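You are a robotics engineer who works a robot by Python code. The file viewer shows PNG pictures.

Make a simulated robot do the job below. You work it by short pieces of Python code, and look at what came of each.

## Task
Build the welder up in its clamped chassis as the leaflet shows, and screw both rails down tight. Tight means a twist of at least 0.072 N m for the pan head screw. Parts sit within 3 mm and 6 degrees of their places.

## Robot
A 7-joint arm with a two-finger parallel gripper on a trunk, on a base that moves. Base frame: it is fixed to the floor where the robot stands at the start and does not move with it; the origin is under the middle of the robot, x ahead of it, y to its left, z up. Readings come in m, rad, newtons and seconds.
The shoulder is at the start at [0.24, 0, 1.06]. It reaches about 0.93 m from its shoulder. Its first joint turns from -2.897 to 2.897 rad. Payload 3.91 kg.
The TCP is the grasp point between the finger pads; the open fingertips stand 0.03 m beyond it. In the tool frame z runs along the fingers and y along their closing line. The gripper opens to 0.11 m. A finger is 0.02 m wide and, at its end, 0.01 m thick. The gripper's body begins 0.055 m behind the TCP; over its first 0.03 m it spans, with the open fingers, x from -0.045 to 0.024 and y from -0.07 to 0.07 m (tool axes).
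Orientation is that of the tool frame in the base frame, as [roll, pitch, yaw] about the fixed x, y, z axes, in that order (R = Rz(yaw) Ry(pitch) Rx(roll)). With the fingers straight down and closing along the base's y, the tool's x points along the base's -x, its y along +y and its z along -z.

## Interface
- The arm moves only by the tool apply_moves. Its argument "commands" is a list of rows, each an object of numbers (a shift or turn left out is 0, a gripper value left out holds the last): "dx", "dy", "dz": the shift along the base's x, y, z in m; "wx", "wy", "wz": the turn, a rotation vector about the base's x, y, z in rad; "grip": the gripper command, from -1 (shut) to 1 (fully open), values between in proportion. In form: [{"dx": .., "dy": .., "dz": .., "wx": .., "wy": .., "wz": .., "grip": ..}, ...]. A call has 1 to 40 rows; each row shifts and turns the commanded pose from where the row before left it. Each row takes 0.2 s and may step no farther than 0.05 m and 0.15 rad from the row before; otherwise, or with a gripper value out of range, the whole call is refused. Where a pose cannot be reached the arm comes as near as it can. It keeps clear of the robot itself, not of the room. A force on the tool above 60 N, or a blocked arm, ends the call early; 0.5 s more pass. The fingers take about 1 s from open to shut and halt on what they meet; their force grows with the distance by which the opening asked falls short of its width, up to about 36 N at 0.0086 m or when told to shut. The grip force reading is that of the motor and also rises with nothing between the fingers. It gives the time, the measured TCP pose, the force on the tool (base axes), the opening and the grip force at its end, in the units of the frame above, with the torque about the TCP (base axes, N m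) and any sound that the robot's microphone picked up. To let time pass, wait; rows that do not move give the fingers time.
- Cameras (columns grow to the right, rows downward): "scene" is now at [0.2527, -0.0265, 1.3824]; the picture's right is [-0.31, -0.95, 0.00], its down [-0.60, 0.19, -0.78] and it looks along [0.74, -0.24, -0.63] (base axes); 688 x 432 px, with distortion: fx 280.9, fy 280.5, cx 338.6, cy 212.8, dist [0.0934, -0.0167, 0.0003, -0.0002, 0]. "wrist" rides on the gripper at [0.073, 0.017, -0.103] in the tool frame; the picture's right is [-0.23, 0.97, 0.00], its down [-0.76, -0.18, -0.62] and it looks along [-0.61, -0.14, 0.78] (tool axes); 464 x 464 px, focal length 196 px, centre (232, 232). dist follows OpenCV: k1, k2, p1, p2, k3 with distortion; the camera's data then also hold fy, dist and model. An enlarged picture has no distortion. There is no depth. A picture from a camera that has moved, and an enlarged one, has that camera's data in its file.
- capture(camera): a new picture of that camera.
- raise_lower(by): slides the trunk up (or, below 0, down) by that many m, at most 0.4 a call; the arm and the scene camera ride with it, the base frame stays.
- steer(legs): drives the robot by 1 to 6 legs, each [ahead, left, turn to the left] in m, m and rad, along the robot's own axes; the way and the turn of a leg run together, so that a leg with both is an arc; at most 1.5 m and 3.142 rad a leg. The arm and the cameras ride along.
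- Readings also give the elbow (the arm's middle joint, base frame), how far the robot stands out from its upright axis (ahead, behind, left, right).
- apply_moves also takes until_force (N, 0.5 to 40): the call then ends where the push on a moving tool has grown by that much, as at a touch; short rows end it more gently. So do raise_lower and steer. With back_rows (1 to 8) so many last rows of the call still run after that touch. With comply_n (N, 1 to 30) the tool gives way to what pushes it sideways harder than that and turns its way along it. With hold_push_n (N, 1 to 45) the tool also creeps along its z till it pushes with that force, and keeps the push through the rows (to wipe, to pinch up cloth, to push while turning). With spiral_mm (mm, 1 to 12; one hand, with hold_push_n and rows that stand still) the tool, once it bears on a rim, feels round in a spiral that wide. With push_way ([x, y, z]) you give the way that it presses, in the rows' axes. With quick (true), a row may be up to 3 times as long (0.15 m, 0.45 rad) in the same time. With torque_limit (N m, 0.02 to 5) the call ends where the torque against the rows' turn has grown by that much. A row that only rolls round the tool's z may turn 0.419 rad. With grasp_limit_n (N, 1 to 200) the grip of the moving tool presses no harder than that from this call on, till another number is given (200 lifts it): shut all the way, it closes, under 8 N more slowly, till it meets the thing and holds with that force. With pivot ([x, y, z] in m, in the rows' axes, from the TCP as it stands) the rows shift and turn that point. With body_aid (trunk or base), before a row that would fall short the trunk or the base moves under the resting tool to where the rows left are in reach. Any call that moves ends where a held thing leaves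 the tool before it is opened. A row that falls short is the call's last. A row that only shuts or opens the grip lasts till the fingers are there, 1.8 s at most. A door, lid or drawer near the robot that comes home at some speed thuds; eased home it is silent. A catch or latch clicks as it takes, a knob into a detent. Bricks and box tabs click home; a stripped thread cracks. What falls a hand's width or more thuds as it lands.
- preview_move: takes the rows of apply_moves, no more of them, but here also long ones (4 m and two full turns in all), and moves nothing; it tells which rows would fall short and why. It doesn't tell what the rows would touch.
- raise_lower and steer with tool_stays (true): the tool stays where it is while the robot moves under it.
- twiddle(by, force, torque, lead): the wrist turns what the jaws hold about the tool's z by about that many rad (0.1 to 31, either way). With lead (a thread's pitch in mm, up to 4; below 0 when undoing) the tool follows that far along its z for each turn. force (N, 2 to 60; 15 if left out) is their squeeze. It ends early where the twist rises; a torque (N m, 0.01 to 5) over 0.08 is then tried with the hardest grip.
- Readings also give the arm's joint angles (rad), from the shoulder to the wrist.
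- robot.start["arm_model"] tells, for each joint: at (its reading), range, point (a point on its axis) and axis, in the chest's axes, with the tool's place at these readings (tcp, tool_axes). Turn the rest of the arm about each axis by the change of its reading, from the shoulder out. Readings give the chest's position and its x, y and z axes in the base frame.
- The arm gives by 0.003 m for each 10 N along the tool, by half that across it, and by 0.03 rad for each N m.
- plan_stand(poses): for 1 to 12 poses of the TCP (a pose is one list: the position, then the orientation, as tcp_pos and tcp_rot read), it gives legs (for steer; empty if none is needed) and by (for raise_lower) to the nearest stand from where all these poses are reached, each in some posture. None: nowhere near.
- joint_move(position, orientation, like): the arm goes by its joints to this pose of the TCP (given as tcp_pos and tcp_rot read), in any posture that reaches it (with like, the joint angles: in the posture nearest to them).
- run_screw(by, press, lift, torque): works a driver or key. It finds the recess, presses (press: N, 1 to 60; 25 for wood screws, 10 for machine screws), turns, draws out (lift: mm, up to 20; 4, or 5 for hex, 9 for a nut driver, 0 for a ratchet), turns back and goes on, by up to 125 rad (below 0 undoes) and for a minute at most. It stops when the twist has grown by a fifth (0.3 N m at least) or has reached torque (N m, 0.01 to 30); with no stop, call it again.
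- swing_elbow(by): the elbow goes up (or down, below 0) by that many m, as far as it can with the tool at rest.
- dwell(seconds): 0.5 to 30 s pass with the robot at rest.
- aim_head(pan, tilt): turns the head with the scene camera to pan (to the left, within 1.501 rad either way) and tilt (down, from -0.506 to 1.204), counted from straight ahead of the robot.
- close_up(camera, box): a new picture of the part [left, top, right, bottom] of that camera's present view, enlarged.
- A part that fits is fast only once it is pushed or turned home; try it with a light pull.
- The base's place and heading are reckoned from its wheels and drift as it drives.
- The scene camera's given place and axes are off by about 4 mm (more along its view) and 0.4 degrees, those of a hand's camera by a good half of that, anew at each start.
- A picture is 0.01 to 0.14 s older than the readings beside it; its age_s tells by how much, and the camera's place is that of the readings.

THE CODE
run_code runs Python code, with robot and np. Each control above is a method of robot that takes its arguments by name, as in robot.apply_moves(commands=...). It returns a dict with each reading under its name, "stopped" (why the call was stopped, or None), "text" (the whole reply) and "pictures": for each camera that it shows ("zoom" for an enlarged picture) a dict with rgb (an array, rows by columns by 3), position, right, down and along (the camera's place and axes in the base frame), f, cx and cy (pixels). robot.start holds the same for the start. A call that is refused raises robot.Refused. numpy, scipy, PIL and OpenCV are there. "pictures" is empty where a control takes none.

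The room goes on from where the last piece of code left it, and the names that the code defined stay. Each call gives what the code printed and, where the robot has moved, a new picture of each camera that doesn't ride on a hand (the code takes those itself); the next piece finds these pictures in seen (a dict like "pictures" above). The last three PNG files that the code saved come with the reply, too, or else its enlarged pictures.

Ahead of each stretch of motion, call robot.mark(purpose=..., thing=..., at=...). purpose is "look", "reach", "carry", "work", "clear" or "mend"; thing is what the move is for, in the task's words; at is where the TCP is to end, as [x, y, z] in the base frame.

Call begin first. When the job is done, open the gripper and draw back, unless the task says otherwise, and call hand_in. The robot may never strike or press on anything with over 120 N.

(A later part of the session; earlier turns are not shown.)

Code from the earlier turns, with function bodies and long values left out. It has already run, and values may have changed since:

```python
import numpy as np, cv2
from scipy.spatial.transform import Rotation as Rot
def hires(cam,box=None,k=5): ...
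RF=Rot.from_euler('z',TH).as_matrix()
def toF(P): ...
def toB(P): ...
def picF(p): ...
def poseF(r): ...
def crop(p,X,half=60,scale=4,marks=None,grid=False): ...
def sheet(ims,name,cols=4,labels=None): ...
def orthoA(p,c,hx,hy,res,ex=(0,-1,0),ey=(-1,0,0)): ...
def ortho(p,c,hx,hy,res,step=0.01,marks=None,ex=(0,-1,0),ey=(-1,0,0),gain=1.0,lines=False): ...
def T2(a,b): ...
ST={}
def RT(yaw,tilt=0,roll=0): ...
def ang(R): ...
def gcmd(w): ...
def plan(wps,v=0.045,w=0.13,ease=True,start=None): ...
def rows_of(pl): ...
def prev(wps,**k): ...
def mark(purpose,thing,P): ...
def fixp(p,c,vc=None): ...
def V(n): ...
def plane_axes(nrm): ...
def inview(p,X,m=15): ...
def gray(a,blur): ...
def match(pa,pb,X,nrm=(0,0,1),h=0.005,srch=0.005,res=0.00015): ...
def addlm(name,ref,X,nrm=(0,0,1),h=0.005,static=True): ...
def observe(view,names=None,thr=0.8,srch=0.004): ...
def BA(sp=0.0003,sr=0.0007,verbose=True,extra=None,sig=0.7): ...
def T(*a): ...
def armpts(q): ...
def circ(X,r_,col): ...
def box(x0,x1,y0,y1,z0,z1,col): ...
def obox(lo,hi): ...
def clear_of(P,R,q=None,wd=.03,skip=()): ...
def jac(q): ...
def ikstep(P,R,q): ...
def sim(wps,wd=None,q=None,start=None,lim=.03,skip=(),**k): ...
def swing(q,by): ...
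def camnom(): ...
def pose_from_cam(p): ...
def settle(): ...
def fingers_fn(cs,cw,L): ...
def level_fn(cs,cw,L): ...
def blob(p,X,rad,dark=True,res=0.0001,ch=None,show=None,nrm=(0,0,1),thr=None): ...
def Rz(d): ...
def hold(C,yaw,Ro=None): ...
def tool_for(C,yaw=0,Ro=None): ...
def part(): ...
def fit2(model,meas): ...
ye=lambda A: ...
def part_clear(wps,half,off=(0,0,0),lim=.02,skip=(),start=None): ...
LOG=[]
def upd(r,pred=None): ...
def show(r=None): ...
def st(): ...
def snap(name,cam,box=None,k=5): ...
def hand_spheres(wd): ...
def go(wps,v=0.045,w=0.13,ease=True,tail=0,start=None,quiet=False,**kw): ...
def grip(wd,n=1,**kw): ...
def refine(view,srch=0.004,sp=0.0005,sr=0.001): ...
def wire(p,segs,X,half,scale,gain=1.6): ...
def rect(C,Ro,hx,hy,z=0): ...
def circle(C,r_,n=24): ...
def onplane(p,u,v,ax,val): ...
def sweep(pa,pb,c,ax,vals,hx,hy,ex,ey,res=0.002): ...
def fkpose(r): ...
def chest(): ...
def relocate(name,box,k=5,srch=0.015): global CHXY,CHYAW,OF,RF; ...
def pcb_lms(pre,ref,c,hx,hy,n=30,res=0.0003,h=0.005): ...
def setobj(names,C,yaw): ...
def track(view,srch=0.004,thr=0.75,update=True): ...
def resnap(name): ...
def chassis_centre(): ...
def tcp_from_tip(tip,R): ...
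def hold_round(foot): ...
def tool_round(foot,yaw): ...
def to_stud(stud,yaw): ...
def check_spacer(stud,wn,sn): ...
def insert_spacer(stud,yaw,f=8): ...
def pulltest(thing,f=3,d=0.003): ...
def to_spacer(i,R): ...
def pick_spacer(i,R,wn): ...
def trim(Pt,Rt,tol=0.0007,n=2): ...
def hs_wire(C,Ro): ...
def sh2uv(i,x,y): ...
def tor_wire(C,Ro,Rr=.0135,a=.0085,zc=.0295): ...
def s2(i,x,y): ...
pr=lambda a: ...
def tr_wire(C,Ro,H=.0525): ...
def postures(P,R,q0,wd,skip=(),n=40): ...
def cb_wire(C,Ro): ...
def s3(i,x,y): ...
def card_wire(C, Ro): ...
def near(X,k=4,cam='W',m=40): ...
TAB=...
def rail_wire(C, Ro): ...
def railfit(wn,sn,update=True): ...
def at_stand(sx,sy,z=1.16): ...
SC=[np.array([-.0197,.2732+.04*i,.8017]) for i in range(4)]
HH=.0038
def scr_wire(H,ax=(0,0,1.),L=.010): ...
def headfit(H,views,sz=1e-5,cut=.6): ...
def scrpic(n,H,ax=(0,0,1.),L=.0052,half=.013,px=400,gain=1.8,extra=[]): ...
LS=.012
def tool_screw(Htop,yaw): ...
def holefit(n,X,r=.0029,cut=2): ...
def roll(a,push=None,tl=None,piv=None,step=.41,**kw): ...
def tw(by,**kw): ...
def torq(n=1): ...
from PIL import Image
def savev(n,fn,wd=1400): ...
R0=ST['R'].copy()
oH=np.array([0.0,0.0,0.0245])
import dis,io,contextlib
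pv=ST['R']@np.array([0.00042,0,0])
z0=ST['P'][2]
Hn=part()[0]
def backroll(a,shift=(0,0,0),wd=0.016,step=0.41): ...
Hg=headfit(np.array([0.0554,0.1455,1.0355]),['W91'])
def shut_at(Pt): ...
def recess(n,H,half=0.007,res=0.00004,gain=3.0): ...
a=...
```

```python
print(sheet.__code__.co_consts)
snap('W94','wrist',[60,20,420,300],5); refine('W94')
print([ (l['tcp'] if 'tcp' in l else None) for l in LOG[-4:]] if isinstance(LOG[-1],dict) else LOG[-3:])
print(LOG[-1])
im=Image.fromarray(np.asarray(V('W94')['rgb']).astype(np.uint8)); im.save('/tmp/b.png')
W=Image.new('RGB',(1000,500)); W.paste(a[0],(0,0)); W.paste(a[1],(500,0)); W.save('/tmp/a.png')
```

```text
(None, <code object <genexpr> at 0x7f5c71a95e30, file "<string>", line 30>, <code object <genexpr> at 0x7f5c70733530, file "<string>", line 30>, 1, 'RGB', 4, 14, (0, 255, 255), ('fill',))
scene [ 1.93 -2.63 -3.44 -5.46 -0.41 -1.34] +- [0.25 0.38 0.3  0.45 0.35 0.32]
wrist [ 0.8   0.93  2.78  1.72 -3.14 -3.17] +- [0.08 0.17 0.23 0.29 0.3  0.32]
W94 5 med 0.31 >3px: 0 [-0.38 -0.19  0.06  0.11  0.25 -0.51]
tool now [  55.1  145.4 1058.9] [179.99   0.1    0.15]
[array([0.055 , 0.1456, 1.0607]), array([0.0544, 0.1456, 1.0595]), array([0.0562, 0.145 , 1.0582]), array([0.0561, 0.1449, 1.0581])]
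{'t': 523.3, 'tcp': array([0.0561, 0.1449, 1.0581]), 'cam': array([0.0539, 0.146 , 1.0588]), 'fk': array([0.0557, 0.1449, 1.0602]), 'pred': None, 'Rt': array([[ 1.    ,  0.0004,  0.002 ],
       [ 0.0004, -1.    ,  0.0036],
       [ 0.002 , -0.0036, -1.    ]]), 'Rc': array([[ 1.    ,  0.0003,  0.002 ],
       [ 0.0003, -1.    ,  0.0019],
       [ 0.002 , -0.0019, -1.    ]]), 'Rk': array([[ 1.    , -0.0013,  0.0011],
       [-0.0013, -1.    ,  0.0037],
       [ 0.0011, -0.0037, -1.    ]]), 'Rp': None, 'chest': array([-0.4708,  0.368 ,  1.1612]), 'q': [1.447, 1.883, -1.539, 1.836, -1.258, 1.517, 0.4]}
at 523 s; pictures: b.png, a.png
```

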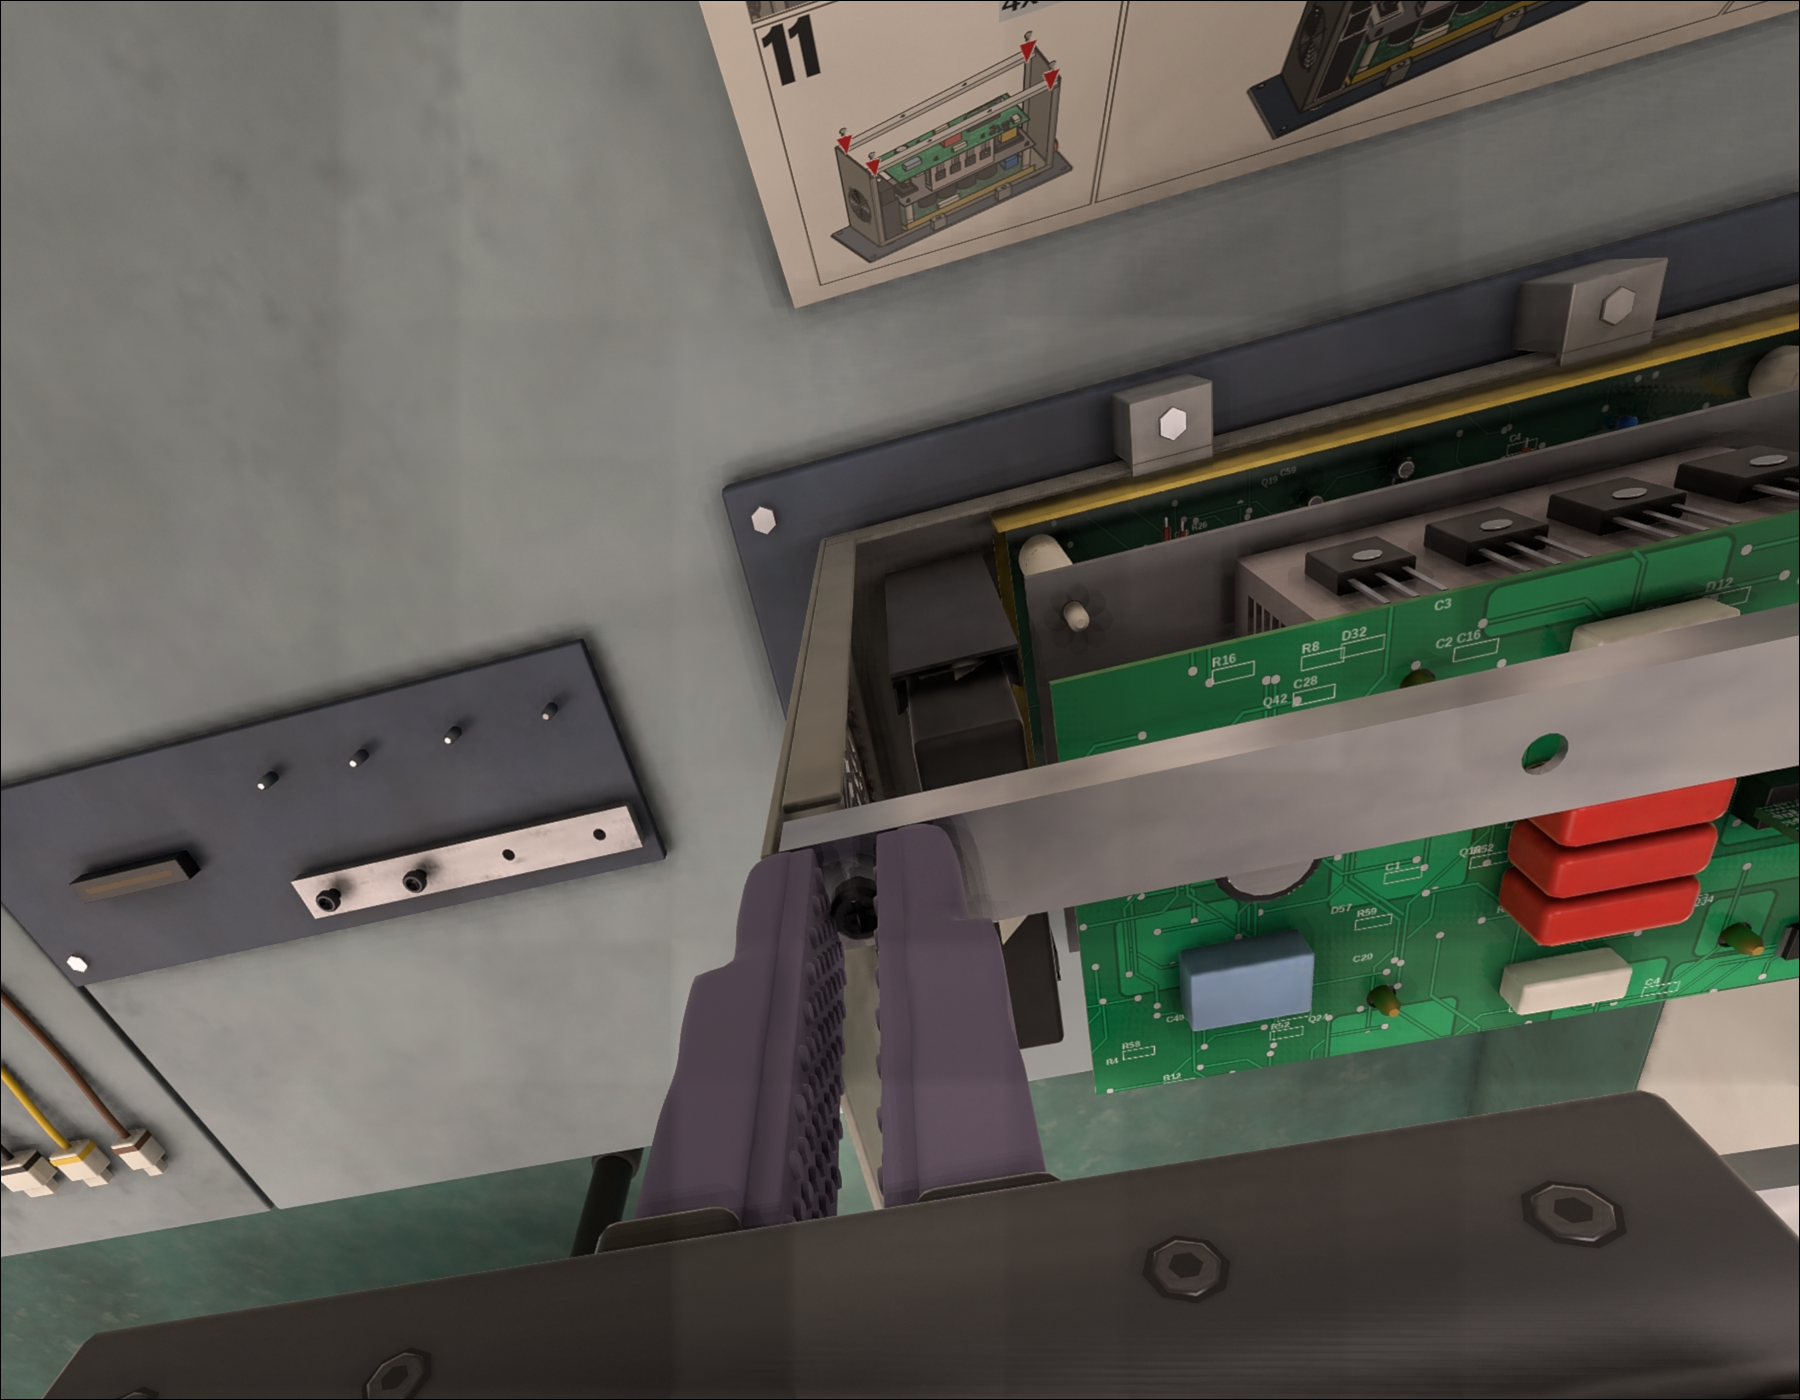

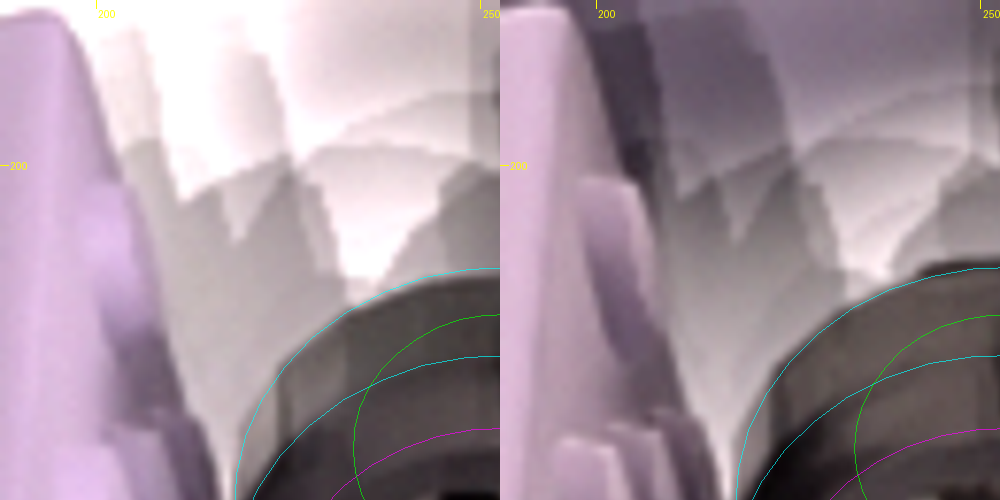

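```python
def backroll(a,shift=(0,0,0),wd=0.015,step=0.41):
    n=int(np.ceil(abs(a)/step))
    ax=Rot.from_euler('xyz',ST['r']['tcp_rot']).as_matrix()[:,2]
    w_=-ax*a/n; d=RF@np.array(shift,float)
    rows=[dict(grip=gcmd(wd))]
    if np.linalg.norm(d)>0:
        rows.append(dict(dx=float(d[0]),dy=float(d[1]),dz=float(d[2])))
    rows+=[dict(wx=float(w_[0]),wy=float(w_[1]),wz=float(w_[2])) for i in range(n)]
    r=robot.apply_moves(commands=rows); upd(r); ST['cmd']=None; show(r); return r
TURN=5.5+3.19
mark('work','screw 2',np.array([0.0554,0.1455,1.060]))
r=backroll(3.2,shift=(0.0002,0,0.0018))
snap('W95','wrist',[100,40,380,300],5); refine('W95')
Hg=headfit(np.array([0.0554,0.1455,1.0351]),['W95']); print(Hg,'in tool',(Hg[0]-ST['P'])@ST['R']*1000)
scrpic('W95',Hg[0],L=0.004,half=0.016).resize((900,900)).save('/tmp/a.png')
```

```text
t=526.2 P [  55.8  146.4 1060.9] ypr [ 3.74 -0.18 -0.14] F [0.4 0.  0.5] T [ 0.02 -0.02  0.  ] w 15.2 ff 0.0 elb [-0.278  0.021  1.2  ] q [ 1.42  1.66 -1.37  1.83 -1.43  1.74 -2.76]
     tcp (-0.8 0.0 0.0) cam (0.0 0.4 -0.4) fk (0.3 -1.4 0.9) pred - chest z 1.1612
scene [ 1.93 -2.62 -3.44 -5.45 -0.42 -1.34] +- [0.25 0.38 0.29 0.45 0.35 0.32]
wrist [ 0.79  0.94  2.79  1.73 -3.13 -3.18] +- [0.08 0.17 0.23 0.29 0.3  0.32]
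W95 12 med 0.11 >3px: 0 [ 0.17 -0.23 -0.05 -0.28 -0.01  0.32]
tool now [  56.   146.2 1060.9] [ 3.76 -0.18 -0.12]
(array([0.0551, 0.1458, 1.0351]), np.float64(0.05227600612657923), 25) in tool [ 1.0585 -0.3981 25.751 ]
at 526 s; pictures: scene, a.png
```

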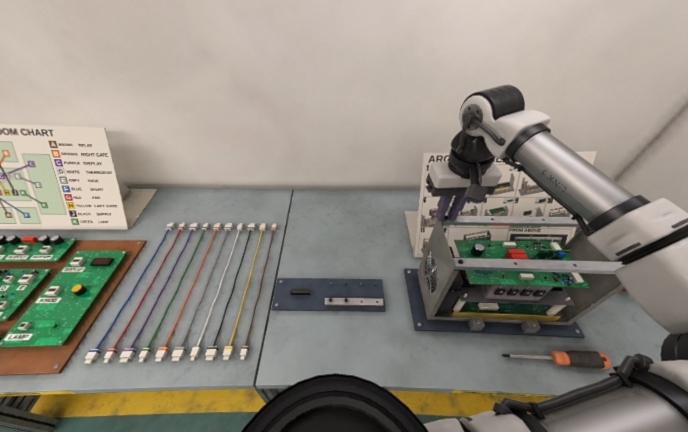

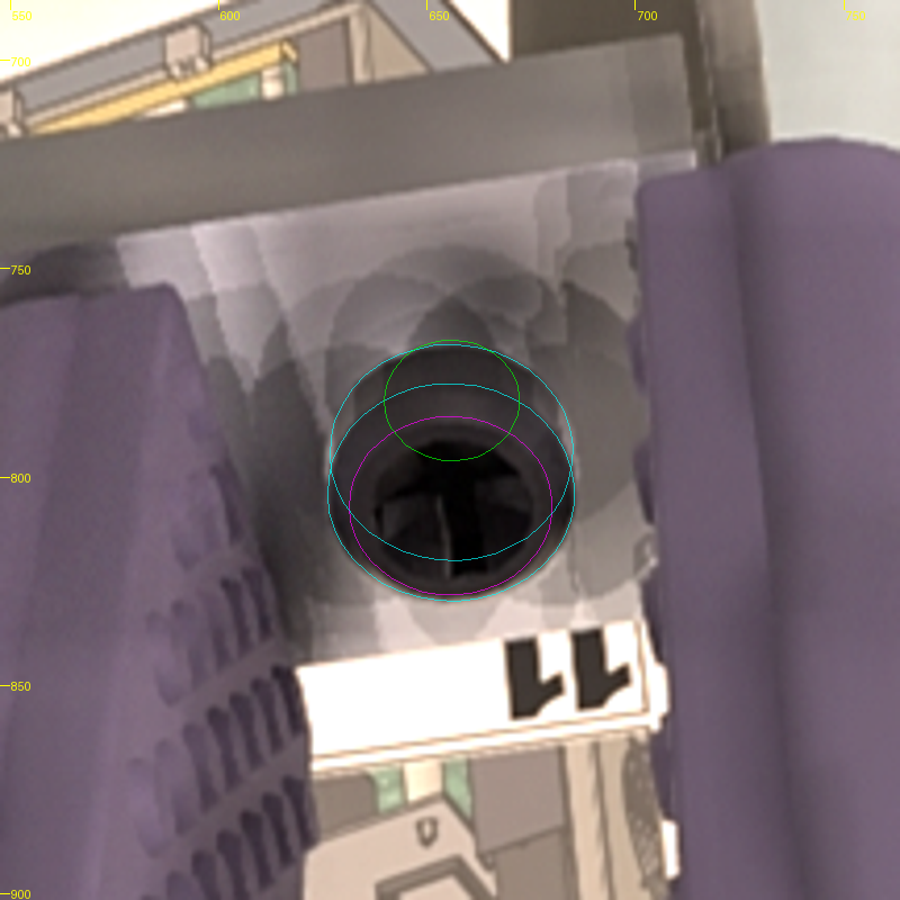

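```python
WN=[96]
def wsnap(box=[100,40,380,300],k=5,ref=True):
    n='W%d'%WN[0]; WN[0]+=1
    snap(n,'wrist',box,k)
    if ref:
        b=io.StringIO()
        with contextlib.redirect_stdout(b): refine(n)
    return n
def rec(n,H,px=360):
    o=ortho(V(n),np.array(H)-[0,0,0.0002],0.006,0.006,0.012/px,step=0.005,gain=3.5)
    return o
def strokes(XY,zts,a=5.55,last_back=True):
    global TURN
    ims=[]
    for i,zt in enumerate(zts):
        Pt=np.array([XY[0],XY[1],zt]); e=Pt-ST['P']
        if np.linalg.norm(e)>0.0005: shut_at(Pt)
        else: grip(0); ST['cmd']=None
        if ST['P'][2]<1.0591: print('too low',ST['P']); break
        y0=ST['r']['joints'][6] if 'joints' in ST['r'] else None
        r=roll(a,tl=.13)
        if r['stopped']: print('STOPPED'); break
        TURN+=a
        if i<len(zts)-1 or last_back:
            backroll(a)
            n=wsnap(); zt_=1.0363-TURN/(2*np.pi)*0.0008
            Hg=headfit(np.array([XY[0],XY[1],max(zt_,1.0318)]),[n]); print(n,'TURN',TURN,'head',Hg[0]*1000,'tool',ST['P']*1000)
            ims.append(rec(n,Hg[0]))
    return ims
def row(ims,fn='/tmp/a.png'):
    ims=[i if hasattr(i,'size') and hasattr(i,'save') else Image.fromarray(i) for i in ims]
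    W=Image.new('RGB',(sum(i.size[0] for i in ims),max(i.size[1] for i in ims))); x=0
    for i in ims: W.paste(i,(x,0)); x+=i.size[0]
    W.save(fn)
i0=rec('W95',Hg[0]); print(type(i0), ST['r'].keys())
ims=strokes((0.0553,0.1456),[1.0607,1.0603])
row([i0]+ims)
```

```text
<class 'PIL.Image.Image'> dict_keys(['stopped', 'text', 'time', 'tcp_pos', 'tcp_rot', 'contact_force', 'wrist_torque', 'grip_width', 'finger_force', 'joint angles', 'elbow', "joints allow a turn about the tool's z of", 'trunk travel left (down, up)', 'robot x, y, heading', 'stands out', 'chest position', 'chest axes', 'head pan, tilt', 'pictures'])
t=527.1 P [  55.4  145.8 1061.4] ypr [ 3.63 -0.15  0.1 ] F [ 0.1 -0.1 -0.4] T [-0.07 -0.02 -0.01] w 7.9 ff 36.4 elb [-0.277  0.023  1.201] q [ 1.42  1.66 -1.37  1.84 -1.43  1.74 -2.75]
     tcp (0.0 0.0 0.0) cam (0.9 -1.1 -1.9) fk (-0.2 -0.9 0.8) pred - chest z 1.1612
t=530.9 P [  55.8  146.2 1060.2] ypr [45.56  0.19 -0.27] F [-0.6  1.   0. ] T [0.01 0.01 0.01] w 7.9 ff 35.9 elb [-0.29   0.042  1.293] q [ 1.44  1.94 -1.58  1.83 -1.21  1.47  2.73]
     tcp (-0.9 -2.4 -0.2) cam (0.0 1.1 0.0) fk (0.4 -0.9 1.3) pred - chest z 1.1613
t=535.4 P [  55.2  145.4 1060.5] ypr [ 3.38 -0.05  0.31] F [ 0.2  0.5 -1.2] T [ 0.    0.   -0.02] w 15.1 ff 0.0 elb [-0.28   0.022  1.205] q [ 1.42  1.67 -1.38  1.84 -1.43  1.73 -2.75]
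     tcp (-0.5 -1.3 0.0) cam (0.3 0.0 0.6) fk (0.2 -0.6 -0.5) pred - chest z 1.1611
W96 TURN 14.239999999999998 head [  54.902   145.7434 1034.4868] tool [  55.2131  145.5966 1060.5222]
t=536.2 P [  55.2  145.7 1060.5] ypr [ 3.39 -0.04  0.32] F [-0.4  1.1 -0.3] T [ 0.05  0.01 -0.03] w 7.7 ff 36.2 elb [-0.28   0.022  1.205] q [ 1.42  1.67 -1.38  1.84 -1.43  1.73 -2.75]
     tcp (-0.9 -0.7 -0.1) cam (0.3 0.1 0.6) fk (0.2 -0.7 -0.4) pred (0.0 -0.1 0.1) chest z 1.1611
   > mean force: [0.01, 0.04, -0.02]
t=539.5 P [  56.2  145.9 1060.1] ypr [45.26  0.6  -0.09] F [-0.6 -1.  -0.2] T [ 0.02 -0.02  0.02] w 7.5 ff 36.0 elb [-0.286  0.044  1.295] q [ 1.44  1.96 -1.59  1.83 -1.21  1.46  2.73]
     tcp (-1.4 -1.3 0.0) cam (0.1 0.9 -0.0) fk (0.2 -0.8 1.4) pred - chest z 1.1615
t=543.7 P [  55.1  144.6 1060.6] ypr [3.73 0.26 0.27] F [ 0.5  0.9 -0.6] T [-0.02 -0.01  0.01] w 15.4 ff 0.0 elb [-0.279  0.025  1.205] q [ 1.42  1.68 -1.39  1.83 -1.42  1.72 -2.76]
     tcp (-1.0 0.1 -0.1) cam (0.0 -0.3 0.0) fk (0.2 -0.8 1.0) pred - chest z 1.1610
W97 TURN 19.79 head [  54.946   145.6315 1033.7802] tool [  55.0125  144.8758 1060.7014]
at 544 s; pictures: scene, a.png
```

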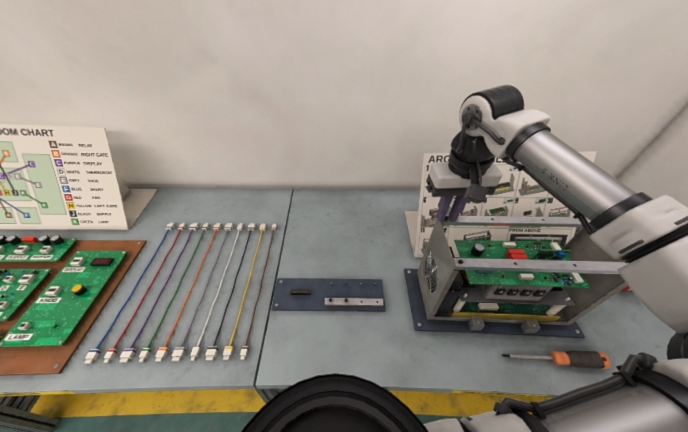

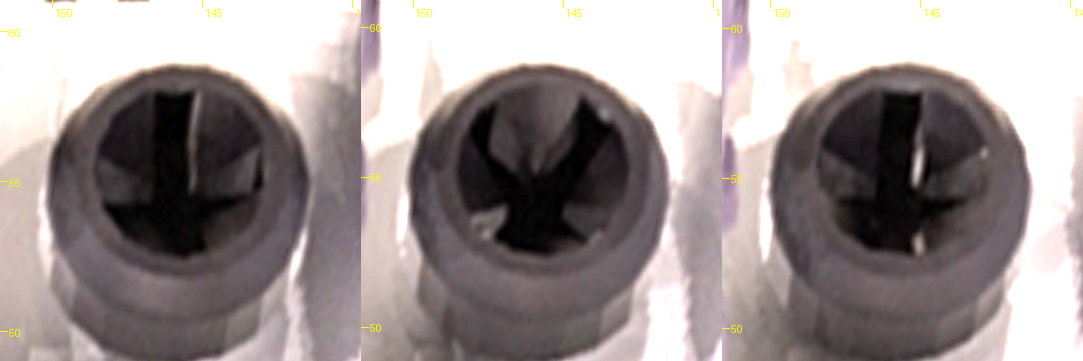

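```python
ims2=strokes((0.0552,0.1456),[1.0602,1.0599])
row(ims[-1:]+ims2)
```

```text
t=544.3 P [  55.3  146.1 1059.6] ypr [3.32 0.19 0.29] F [ 0.3 -0.2 -0.4] T [-0.04 -0.03  0.02] w 7.8 ff 36.1 elb [-0.279  0.025  1.205] q [ 1.42  1.68 -1.39  1.84 -1.42  1.72 -2.75]
     tcp (-0.2 -0.5 0.0) cam (0.7 0.0 0.3) fk (0.2 -0.8 0.4) pred - chest z 1.1610
t=547.5 P [  55.2  145.1 1059.4] ypr [45.4   0.22  0.09] F [ 2.1 -1.6 -0.3] T [ 0.   -0.1   0.03] w 7.6 ff 36.4 elb [-0.29   0.04   1.284] q [ 1.45  1.92 -1.57  1.84 -1.23  1.48  2.74]
     tcp (0.2 -0.1 -1.0) cam (-1.0 1.7 0.0) fk (0.2 -0.8 0.7) pred - chest z 1.1607
t=551.4 P [  56.   146.3 1060.4] ypr [ 3.66 -0.22 -0.  ] F [-0.6  0.1 -0.9] T [-0.   -0.02 -0.01] w 14.5 ff 0.2 elb [-0.282  0.024  1.205] q [ 1.42  1.68 -1.38  1.84 -1.41  1.72 -2.76]
     tcp (0.6 -0.5 -0.4) cam (-1.1 0.4 0.3) fk (0.2 -0.8 0.7) pred - chest z 1.1580
W98 TURN 25.34 head [  55.0769  145.7608 1033.0736] tool [  55.4325  146.027  1060.1348]
t=552.4 P [  56.7  145.2 1059.7] ypr [ 3.55  0.24 -0.04] F [-0.4  0.5 -0.3] T [-0.02  0.04 -0.01] w 6.9 ff 36.2 elb [-0.277  0.021  1.204] q [ 1.42  1.68 -1.38  1.83 -1.41  1.73 -2.76]
     tcp (0.0 0.2 0.0) cam (0.4 -0.2 0.9) fk (-1.0 -0.8 0.5) pred - chest z 1.1580
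t=555.7 P [  55.8  145.5 1058.6] ypr [45.55 -0.15 -0.03] F [-0.4  0.7 -0.2] T [-0.02 -0.01  0.  ] w 6.9 ff 36.3 elb [-0.291  0.037  1.278] q [ 1.45  1.92 -1.56  1.84 -1.23  1.49  2.74]
     tcp (0.0 -0.3 0.7) cam (-0.8 0.5 -0.2) fk (0.0 -0.8 0.6) pred - chest z 1.1602
t=559.7 P [  55.1  145.3 1059.5] ypr [ 3.57  0.   -0.42] F [ 0.  -0.4  0.1] T [0.05 0.01 0.  ] w 14.9 ff 0.1 elb [-0.282  0.02   1.201] q [ 1.42  1.67 -1.38  1.83 -1.41  1.73 -2.76]
     tcp (-0.2 0.0 0.5) cam (0.1 0.0 0.0) fk (-0.2 -0.9 -0.6) pred - chest z 1.1584
W99 TURN 30.89 head [  55.0844  145.5607 1032.3669] tool [  54.4955  145.0249 1059.3331]
at 560 s; pictures: scene, a.png
```

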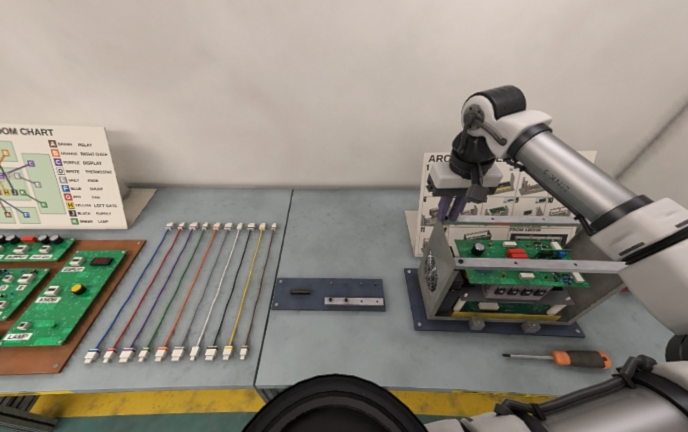

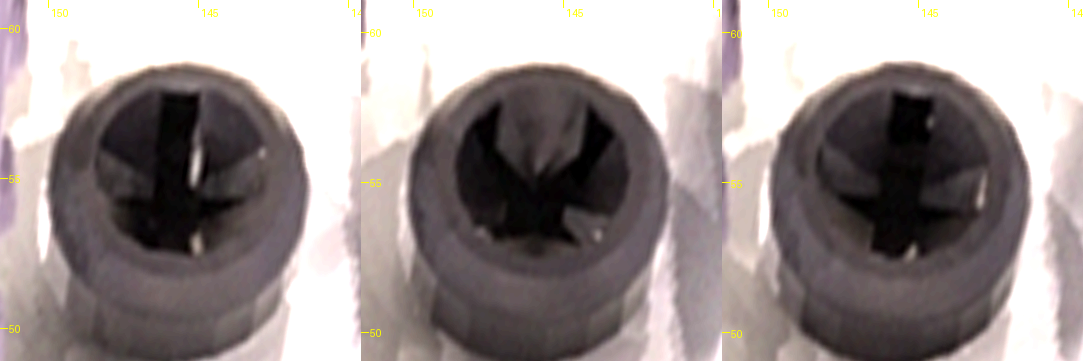

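```python
shut_at([0.0552,0.1456,1.0595])
n0=wsnap()
r=roll(5.55,tl=.10)
n1=wsnap()
Hs=np.array([0.0552,0.1456,1.0318])
row([scrpic(n,Hs,L=0.0,half=0.008,px=500,gain=3) for n in (n0,n1)])
```

```text
t=560.5 P [  55.7  145.5 1059.8] ypr [3.52 0.14 0.21] F [ 0.5 -2.8 -0.2] T [-0.11 -0.03  0.01] w 7.4 ff 36.0 elb [-0.278  0.022  1.204] q [ 1.42  1.68 -1.38  1.83 -1.42  1.73 -2.75]
     tcp (-1.0 -0.1 0.7) cam (0.0 0.5 0.0) fk (0.3 -0.8 -0.2) pred - chest z 1.1584
t=562.1 P [  55.6  146.2 1060. ] ypr [-91.01  -0.21  -0.32] F [-0.8 -0.1  0.6] T [ 0.   -0.04 -0.03] w 7.5 ff 36.2 elb [-0.286  0.025  1.236] q [ 1.44  1.78 -1.45  1.84 -1.35  1.62 -1.12]
     tcp (0.0 0.0 0.3) cam (-0.5 -0.3 -0.7) fk (0.3 0.3 -0.0) pred - chest z 1.1584
   > stopped in row 5: the torque grew by the amount asked; the commanded pose is now the measured one
at 562 s; pictures: scene, a.png
```

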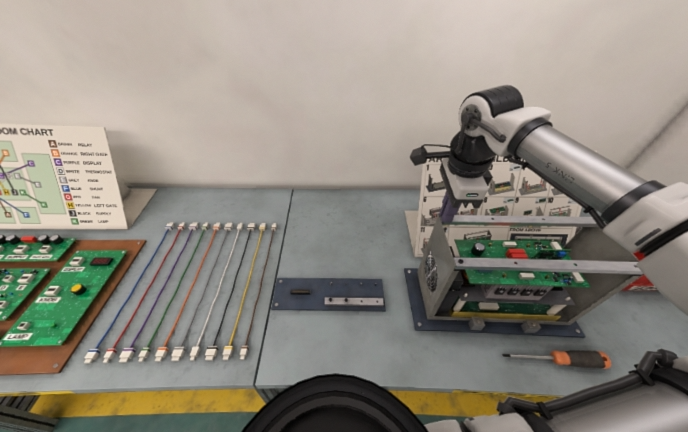

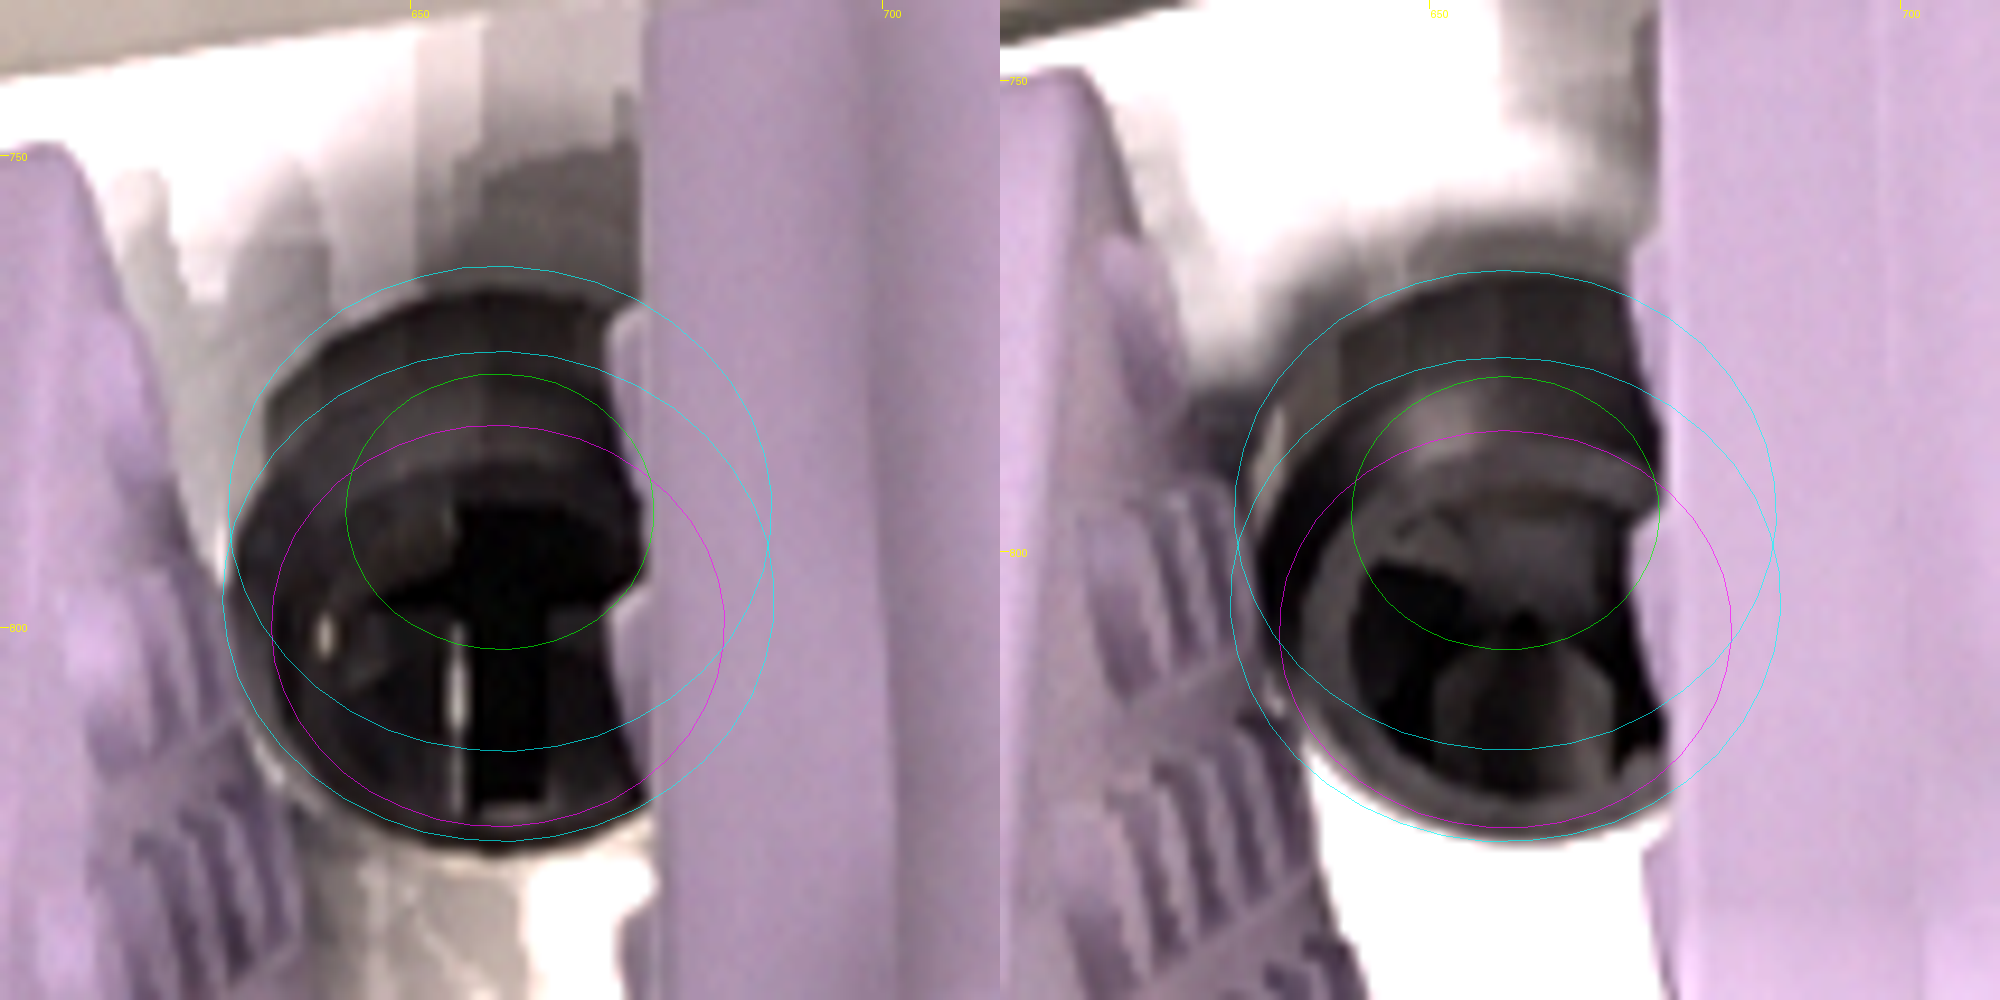

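```python
H=SC[2]+[-0.0003,0.0008,0]; Pg=H+[0,0,0.0251]; Rg=RT(-45)
P0=ST['P'].copy()
wps=[(P0+[0,0,0.025],RT(-91),0.02),(np.array([0.035,0.24,1.08]),RT(-78),0.02),(np.array([0.0,0.335,1.0]),RT(-58),0.02),(np.array([H[0],H[1],0.90]),Rg,0.02),(Pg+[0,0,0.018],Rg,0.02)]
sim(wps,wd=0.02)
mark('clear','screw 2',P0+[0,0,0.025])
grip(0.016); ST['cmd']=None
n2=wsnap(); Hg=headfit(Hs,[n2]); print(Hg); SEAT={'BL':(n2,Hg[0])}
mark('reach','screw 3',Pg)
go(wps,tail=2)
n=wsnap([160,120,310,280],6,ref=False)
Hf=headfit(H,[n]); print(Hf)
row([rec(n2,Hg[0],500),scrpic(n,Hf[0],px=250)])
```

```text
sim: ikerr 0.0000 q [ 1.18  1.53 -1.89  2.27 -1.8   1.36 -1.22] elb [-0.2    0.052  1.135] | finger-wallL 2@0%, finger-railB 3@0%, finger-tabBL 6@0%, finger-flBL 18@0%, finger-bar 22@100%
t=563.0 P [  55.5  146.1 1059.8] ypr [-91.01  -0.21  -0.32] F [-0.1  0.4 -0.9] T [-0.01 -0.02  0.04] w 15.5 ff 0.1 elb [-0.286  0.025  1.236] q [ 1.44  1.78 -1.45  1.84 -1.35  1.62 -1.12]
     tcp (0.1 0.0 0.5) cam (-0.4 -0.3 -0.5) fk (0.4 0.2 0.2) pred (-0.1 -0.0 -0.2) chest z 1.1584
   > mean force: [-0.01, 0.15, 0.04]
(array([0.0555, 0.1454, 1.0318]), np.float64(0.030992776173442784), 25)
t=565.6 P [-19.8 352.6 844.6] ypr [-44.99   0.08   0.3 ] F [0.9 0.3 0.4] T [-0.01  0.03  0.  ] w 20.3 ff 0.1 elb [-0.202  0.053  1.135] q [ 1.18  1.53 -1.88  2.26 -1.8   1.36 -1.23]
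     tcp (-0.3 0.3 -0.4) cam (1.4 -0.4 0.0) fk (0.4 -0.4 0.0) pred (-0.2 1.4 0.2) chest z 1.1586
   > mean force: [-0.14, 0.0, -0.42]
(array([-0.0197,  0.3535,  0.8017]), np.float64(0.039693055750809836), 25)
at 566 s; pictures: scene, a.png
```

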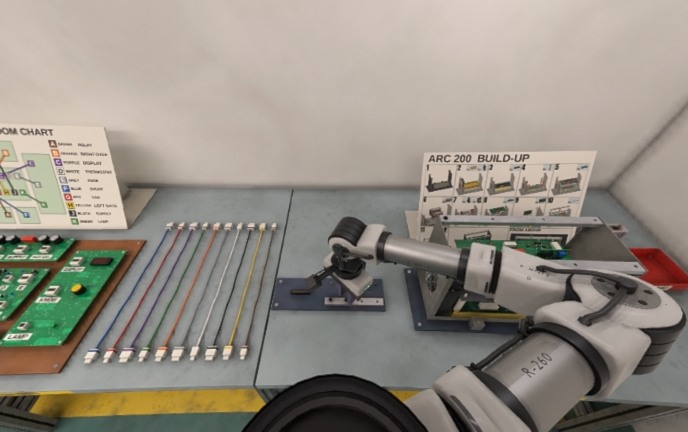

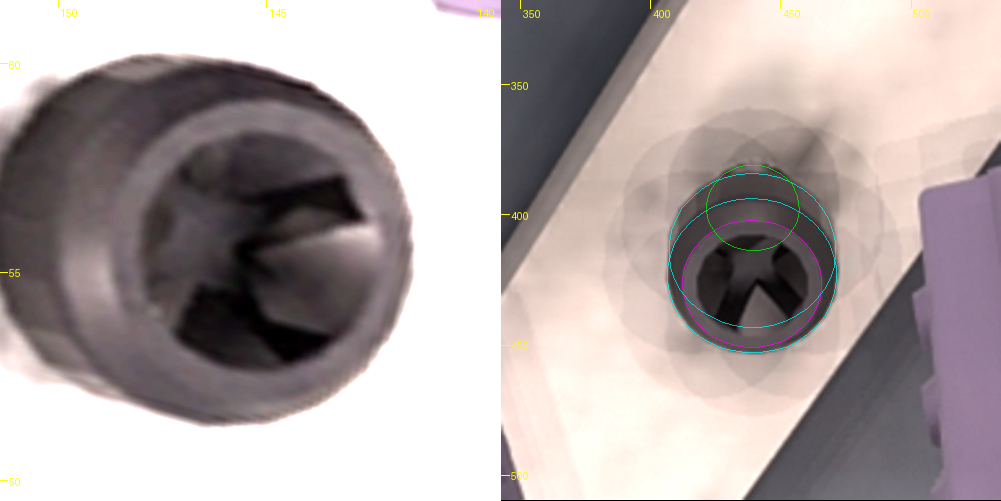

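```python
def pick_screw(H):
    global P0,R0,oH
    Pg=H+[0,0,0.0251]
    go([(Pg+[0,0,0.008],Rg,0.018),(Pg,Rg,0.016)],v=0.008,tail=2)
    n=wsnap([160,120,310,280],6,ref=False)
    Hf=headfit(H,[n]); o=(Hf[0]-ST['P'])@ST['R']; print(Hf,'in tool',o*1000)
    i1=scrpic(n,Hf[0],px=250)
    if abs(o[0])>0.0008 or abs(o[1])>0.0009 or not 0.0238<o[2]<0.0258:
        print('OFF'); return [i1]
    grip(0); ST['cmd']=None
    P0=ST['P'].copy(); R0=ST['R'].copy()
    oH=np.array([o[0],0,o[2]])
    hold(P0+R0@oH,0,R0@np.diag([1,-1,-1.]))
    n=wsnap([160,120,310,280],6,ref=False)
    return [i1,scrpic(n,P0+R0@oH,px=250)]
row(pick_screw(Hf[0]))
T0=TAB['FR']+[0,0,0.002]
for YW in [-50,-40,-30]:
    Pt,Rt=tool_screw(T0+[0,0,HH+LS+.009],YW)
    wps=[(P0+[0,0,0.04],R0),(P0+[0.0,-0.005,0.16],RT(-45)),(np.array([-0.035,0.26,1.10]),RT(-45)),(np.array([-0.05,0.10,1.125]),RT(-45)),(np.array([Pt[0],Pt[1]+0.03,1.11]),Rt),(Pt,Rt)]
    sim(wps,wd=0.008)
```

```text
t=567.1 P [-19.5 354.5 827.7] ypr [-45.02  -0.34  -0.05] F [-0.1  0.5  0.1] T [-0.    0.04 -0.02] w 15.5 ff 0.0 elb [-0.196  0.053  1.126] q [ 1.17  1.51 -1.92  2.25 -1.85  1.34 -1.22]
     tcp (0.2 0.3 0.2) cam (-0.2 0.1 0.0) fk (0.7 -0.3 0.0) pred (-0.2 -1.0 -0.9) chest z 1.1585
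   > mean force: [-0.3, 0.01, 0.1]
(array([-0.0197,  0.3533,  0.8017]), np.float64(0.04027226779652879), 24) in tool [-0.5459 -1.0262 25.9714]
OFF
sim: ikerr 0.0000 q [ 1.68  1.73 -1.45  1.28 -1.45  1.73 -2.64] elb [-0.372  0.013  1.22 ] | finger-wallL 4@28%, finger-bar 5@0%, finger-tabBL 9@28%, finger-railB 9@28%, finger-bench 17@0%, finger-wallR 18@100%, finger-railF 19@100%, finger-tabFR 22@100%, body-wallL 22@19%, forearm-wallL 25@0%, finger-flBL 27@28%, forearm-railF 27@0%
sim: ikerr 0.0000 q [ 1.68  1.72 -1.43  1.28 -1.47  1.74 -2.81] elb [-0.372  0.012  1.216] | finger-wallL 4@28%, finger-bar 5@0%, finger-tabBL 9@28%, finger-railB 9@28%, finger-bench 17@0%, finger-wallR 18@100%, finger-railF 19@100%, finger-tabFR 22@100%, body-wallL 22@19%, forearm-wallL 25@0%, finger-flBL 27@28%, forearm-railF 27@0%
sim: ikerr 0.0000 q [ 1.68  1.71 -1.42  1.28 -1.48  1.75 -2.99] elb [-0.371  0.012  1.214] | finger-wallL 4@28%, finger-bar 5@0%, finger-tabBL 9@28%, finger-railB 9@28%, finger-bench 17@0%, finger-wallR 18@100%, finger-railF 19@100%, finger-tabFR 22@100%, body-wallL 22@19%, forearm-wallL 25@0%, finger-flBL 27@28%, forearm-railF 27@0%
at 567 s; pictures: scene, a.png
```

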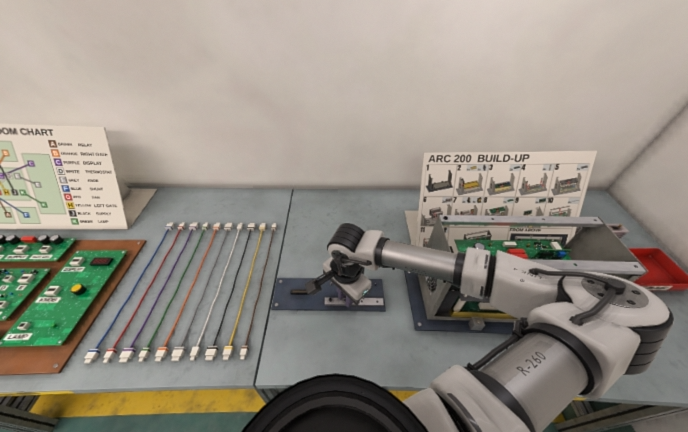

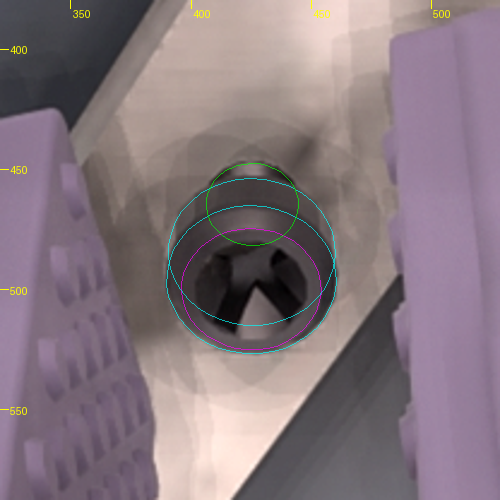

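```python
H=np.array([-0.0197,0.3534,0.8017])
def finish_pick(H):
    global P0,R0,oH
    Pg=H+[0,0,0.0250]
    go([(Pg,Rg,0.016)],v=0.004,tail=2)
    n=wsnap([160,120,310,280],6,ref=False)
    Hf=headfit(H,[n]); o=(Hf[0]-ST['P'])@ST['R']; print(Hf,'in tool',o*1000)
    i1=scrpic(n,Hf[0],px=250)
    if abs(o[0])>0.0008 or abs(o[1])>0.0009 or not 0.0238<o[2]<0.0258:
        print('OFF'); return [i1]
    grip(0); ST['cmd']=None
    P0=ST['P'].copy(); R0=ST['R'].copy()
    oH=np.array([o[0],0,o[2]])
    hold(P0+R0@oH,0,R0@np.diag([1,-1,-1.]))
    n=wsnap([160,120,310,280],6,ref=False)
    return [i1,scrpic(n,P0+R0@oH,px=250)]
row(finish_pick(H))
for YW in [-45]:
    Pt,Rt=tool_screw(T0+[0,0,HH+LS+.009],YW)
    wps=[(P0+[0,0,0.04],R0),(P0+[0.0,-0.005,0.16],RT(-45)),(np.array([-0.035,0.27,1.10]),RT(-45)),(np.array([-0.05,0.10,1.125]),RT(-45)),(np.array([Pt[0],Pt[1]+0.03,1.11]),Rt),(Pt,Rt)]
    sim(wps,wd=0.008)
```

```text
t=568.0 P [-19.8 353.4 826.5] ypr [-44.95   0.06  -0.41] F [-0.2 -0.3  0.1] T [-0.01 -0.    0.  ] w 15.5 ff 0.1 elb [-0.202  0.052  1.127] q [ 1.18  1.51 -1.93  2.26 -1.85  1.33 -1.23]
     tcp (-0.1 -0.2 0.7) cam (1.3 -0.0 -0.2) fk (-1.0 0.1 -0.4) pred (0.1 0.0 0.2) chest z 1.1585
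   > mean force: [0.18, 0.1, -0.36]
(array([-0.0189,  0.3536,  0.8017]), np.float64(0.019245855324258702), 25) in tool [-0.461   0.5829 24.807 ]
t=568.8 P [-19.7 353.1 826.9] ypr [-45.02   0.41  -0.03] F [-0.  -0.3  0.5] T [ 0.01 -0.03  0.01] w 7.8 ff 35.6 elb [-0.199  0.052  1.125] q [ 1.18  1.51 -1.93  2.25 -1.84  1.33 -1.23]
     tcp (0.1 0.1 0.3) cam (0.3 -0.1 0.7) fk (-0.3 -0.4 -0.5) pred (-0.1 0.3 -0.3) chest z 1.1585
   > mean force: [-0.19, 0.09, 0.1]
sim: ikerr 0.0000 q [ 1.67  1.66 -1.36  1.28 -1.54  1.8  -2.72] elb [-0.369  0.01   1.199] | finger-bar 4@0%, finger-bench 17@0%, finger-wallR 18@100%, finger-railF 19@100%, finger-tabFR 22@100%, forearm-wallL 25@0%, forearm-railF 27@0%, forearm-tabFL 30@0%
at 569 s; pictures: scene, a.png
```

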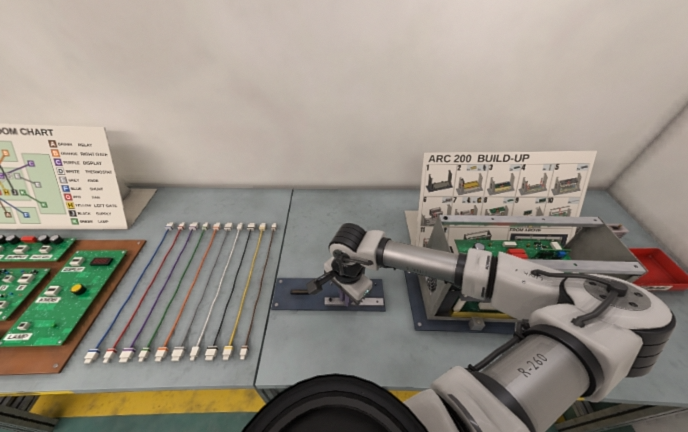

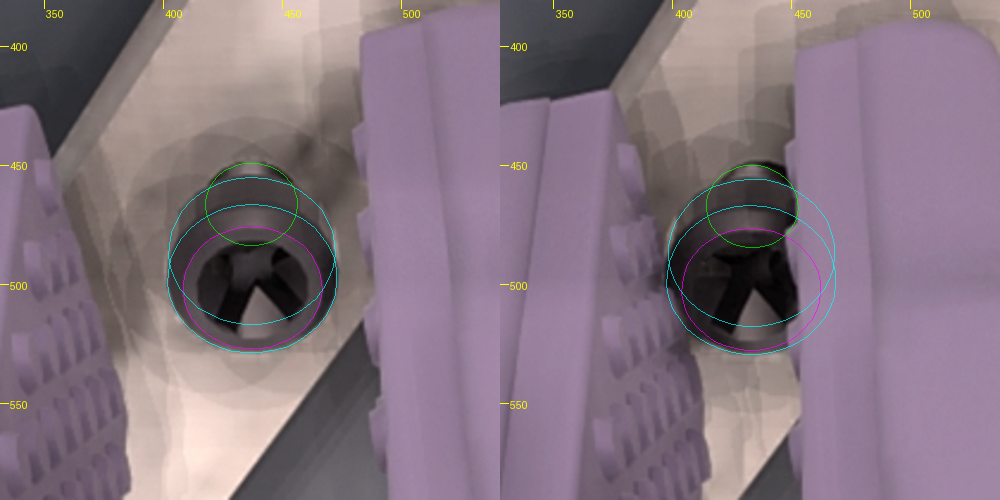

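```python
YW=-44
Pt,Rt=tool_screw(T0+[0,0,HH+LS+.009],YW)
mark('carry','screw 3',tool_screw(T0+[0,0,HH+.0045],YW)[0])
go([(P0+[0,0,0.012],R0)],v=0.008,until_force=8)
wps=[(P0+[0,0,0.04],R0),(P0+[0.0,-0.005,0.16],RT(-45)),(np.array([-0.035,0.27,1.10]),RT(-45)),(np.array([-0.05,0.10,1.125]),RT(-45)),(np.array([Pt[0],Pt[1]+0.03,1.11]),Rt),(Pt,Rt)]
go(wps,tail=2)
n=wsnap()
Xh=holefit(n,T0); print(n,'hole',Xh)
Hn=part()[0]; print('part',Hn*1000)
scrpic(n,Hn,L=LS,half=0.02).resize((900,900)).save('/tmp/a.png')
```

```text
t=570.0 P [-19.5 353.5 838.8] ypr [-45.1    0.45  -0.15] F [-1.  -0.5 -0.7] T [0.04 0.02 0.  ] w 7.8 ff 35.8 elb [-0.201  0.054  1.129] q [ 1.18  1.53 -1.9   2.26 -1.81  1.34 -1.23]
     tcp (-0.6 0.4 -0.0) cam (0.2 0.6 -0.4) fk (0.6 -1.1 -0.0) pred (-0.2 -0.4 0.0) chest z 1.1585
t=574.0 P [ -54.7 -146.2 1077.1] ypr [-44.07  -0.12   0.21] F [0.6 0.2 0. ] T [-0.01 -0.04  0.01] w 7.8 ff 36.3 elb [-0.376  0.013  1.218] q [ 1.69  1.73 -1.44  1.29 -1.46  1.73 -2.74]
     tcp (-1.3 -0.2 0.0) cam (-0.0 0.9 -0.0) fk (0.4 -0.4 -0.7) pred (0.0 -2.0 0.5) chest z 1.1581
   > mean force: [0.11, -0.02, -0.04]
W107 hole (array([-0.0539, -0.1485,  1.028 ]), 22)
part [ -54.5598 -146.5215 1051.9604]
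at 574 s; pictures: scene, a.png
```

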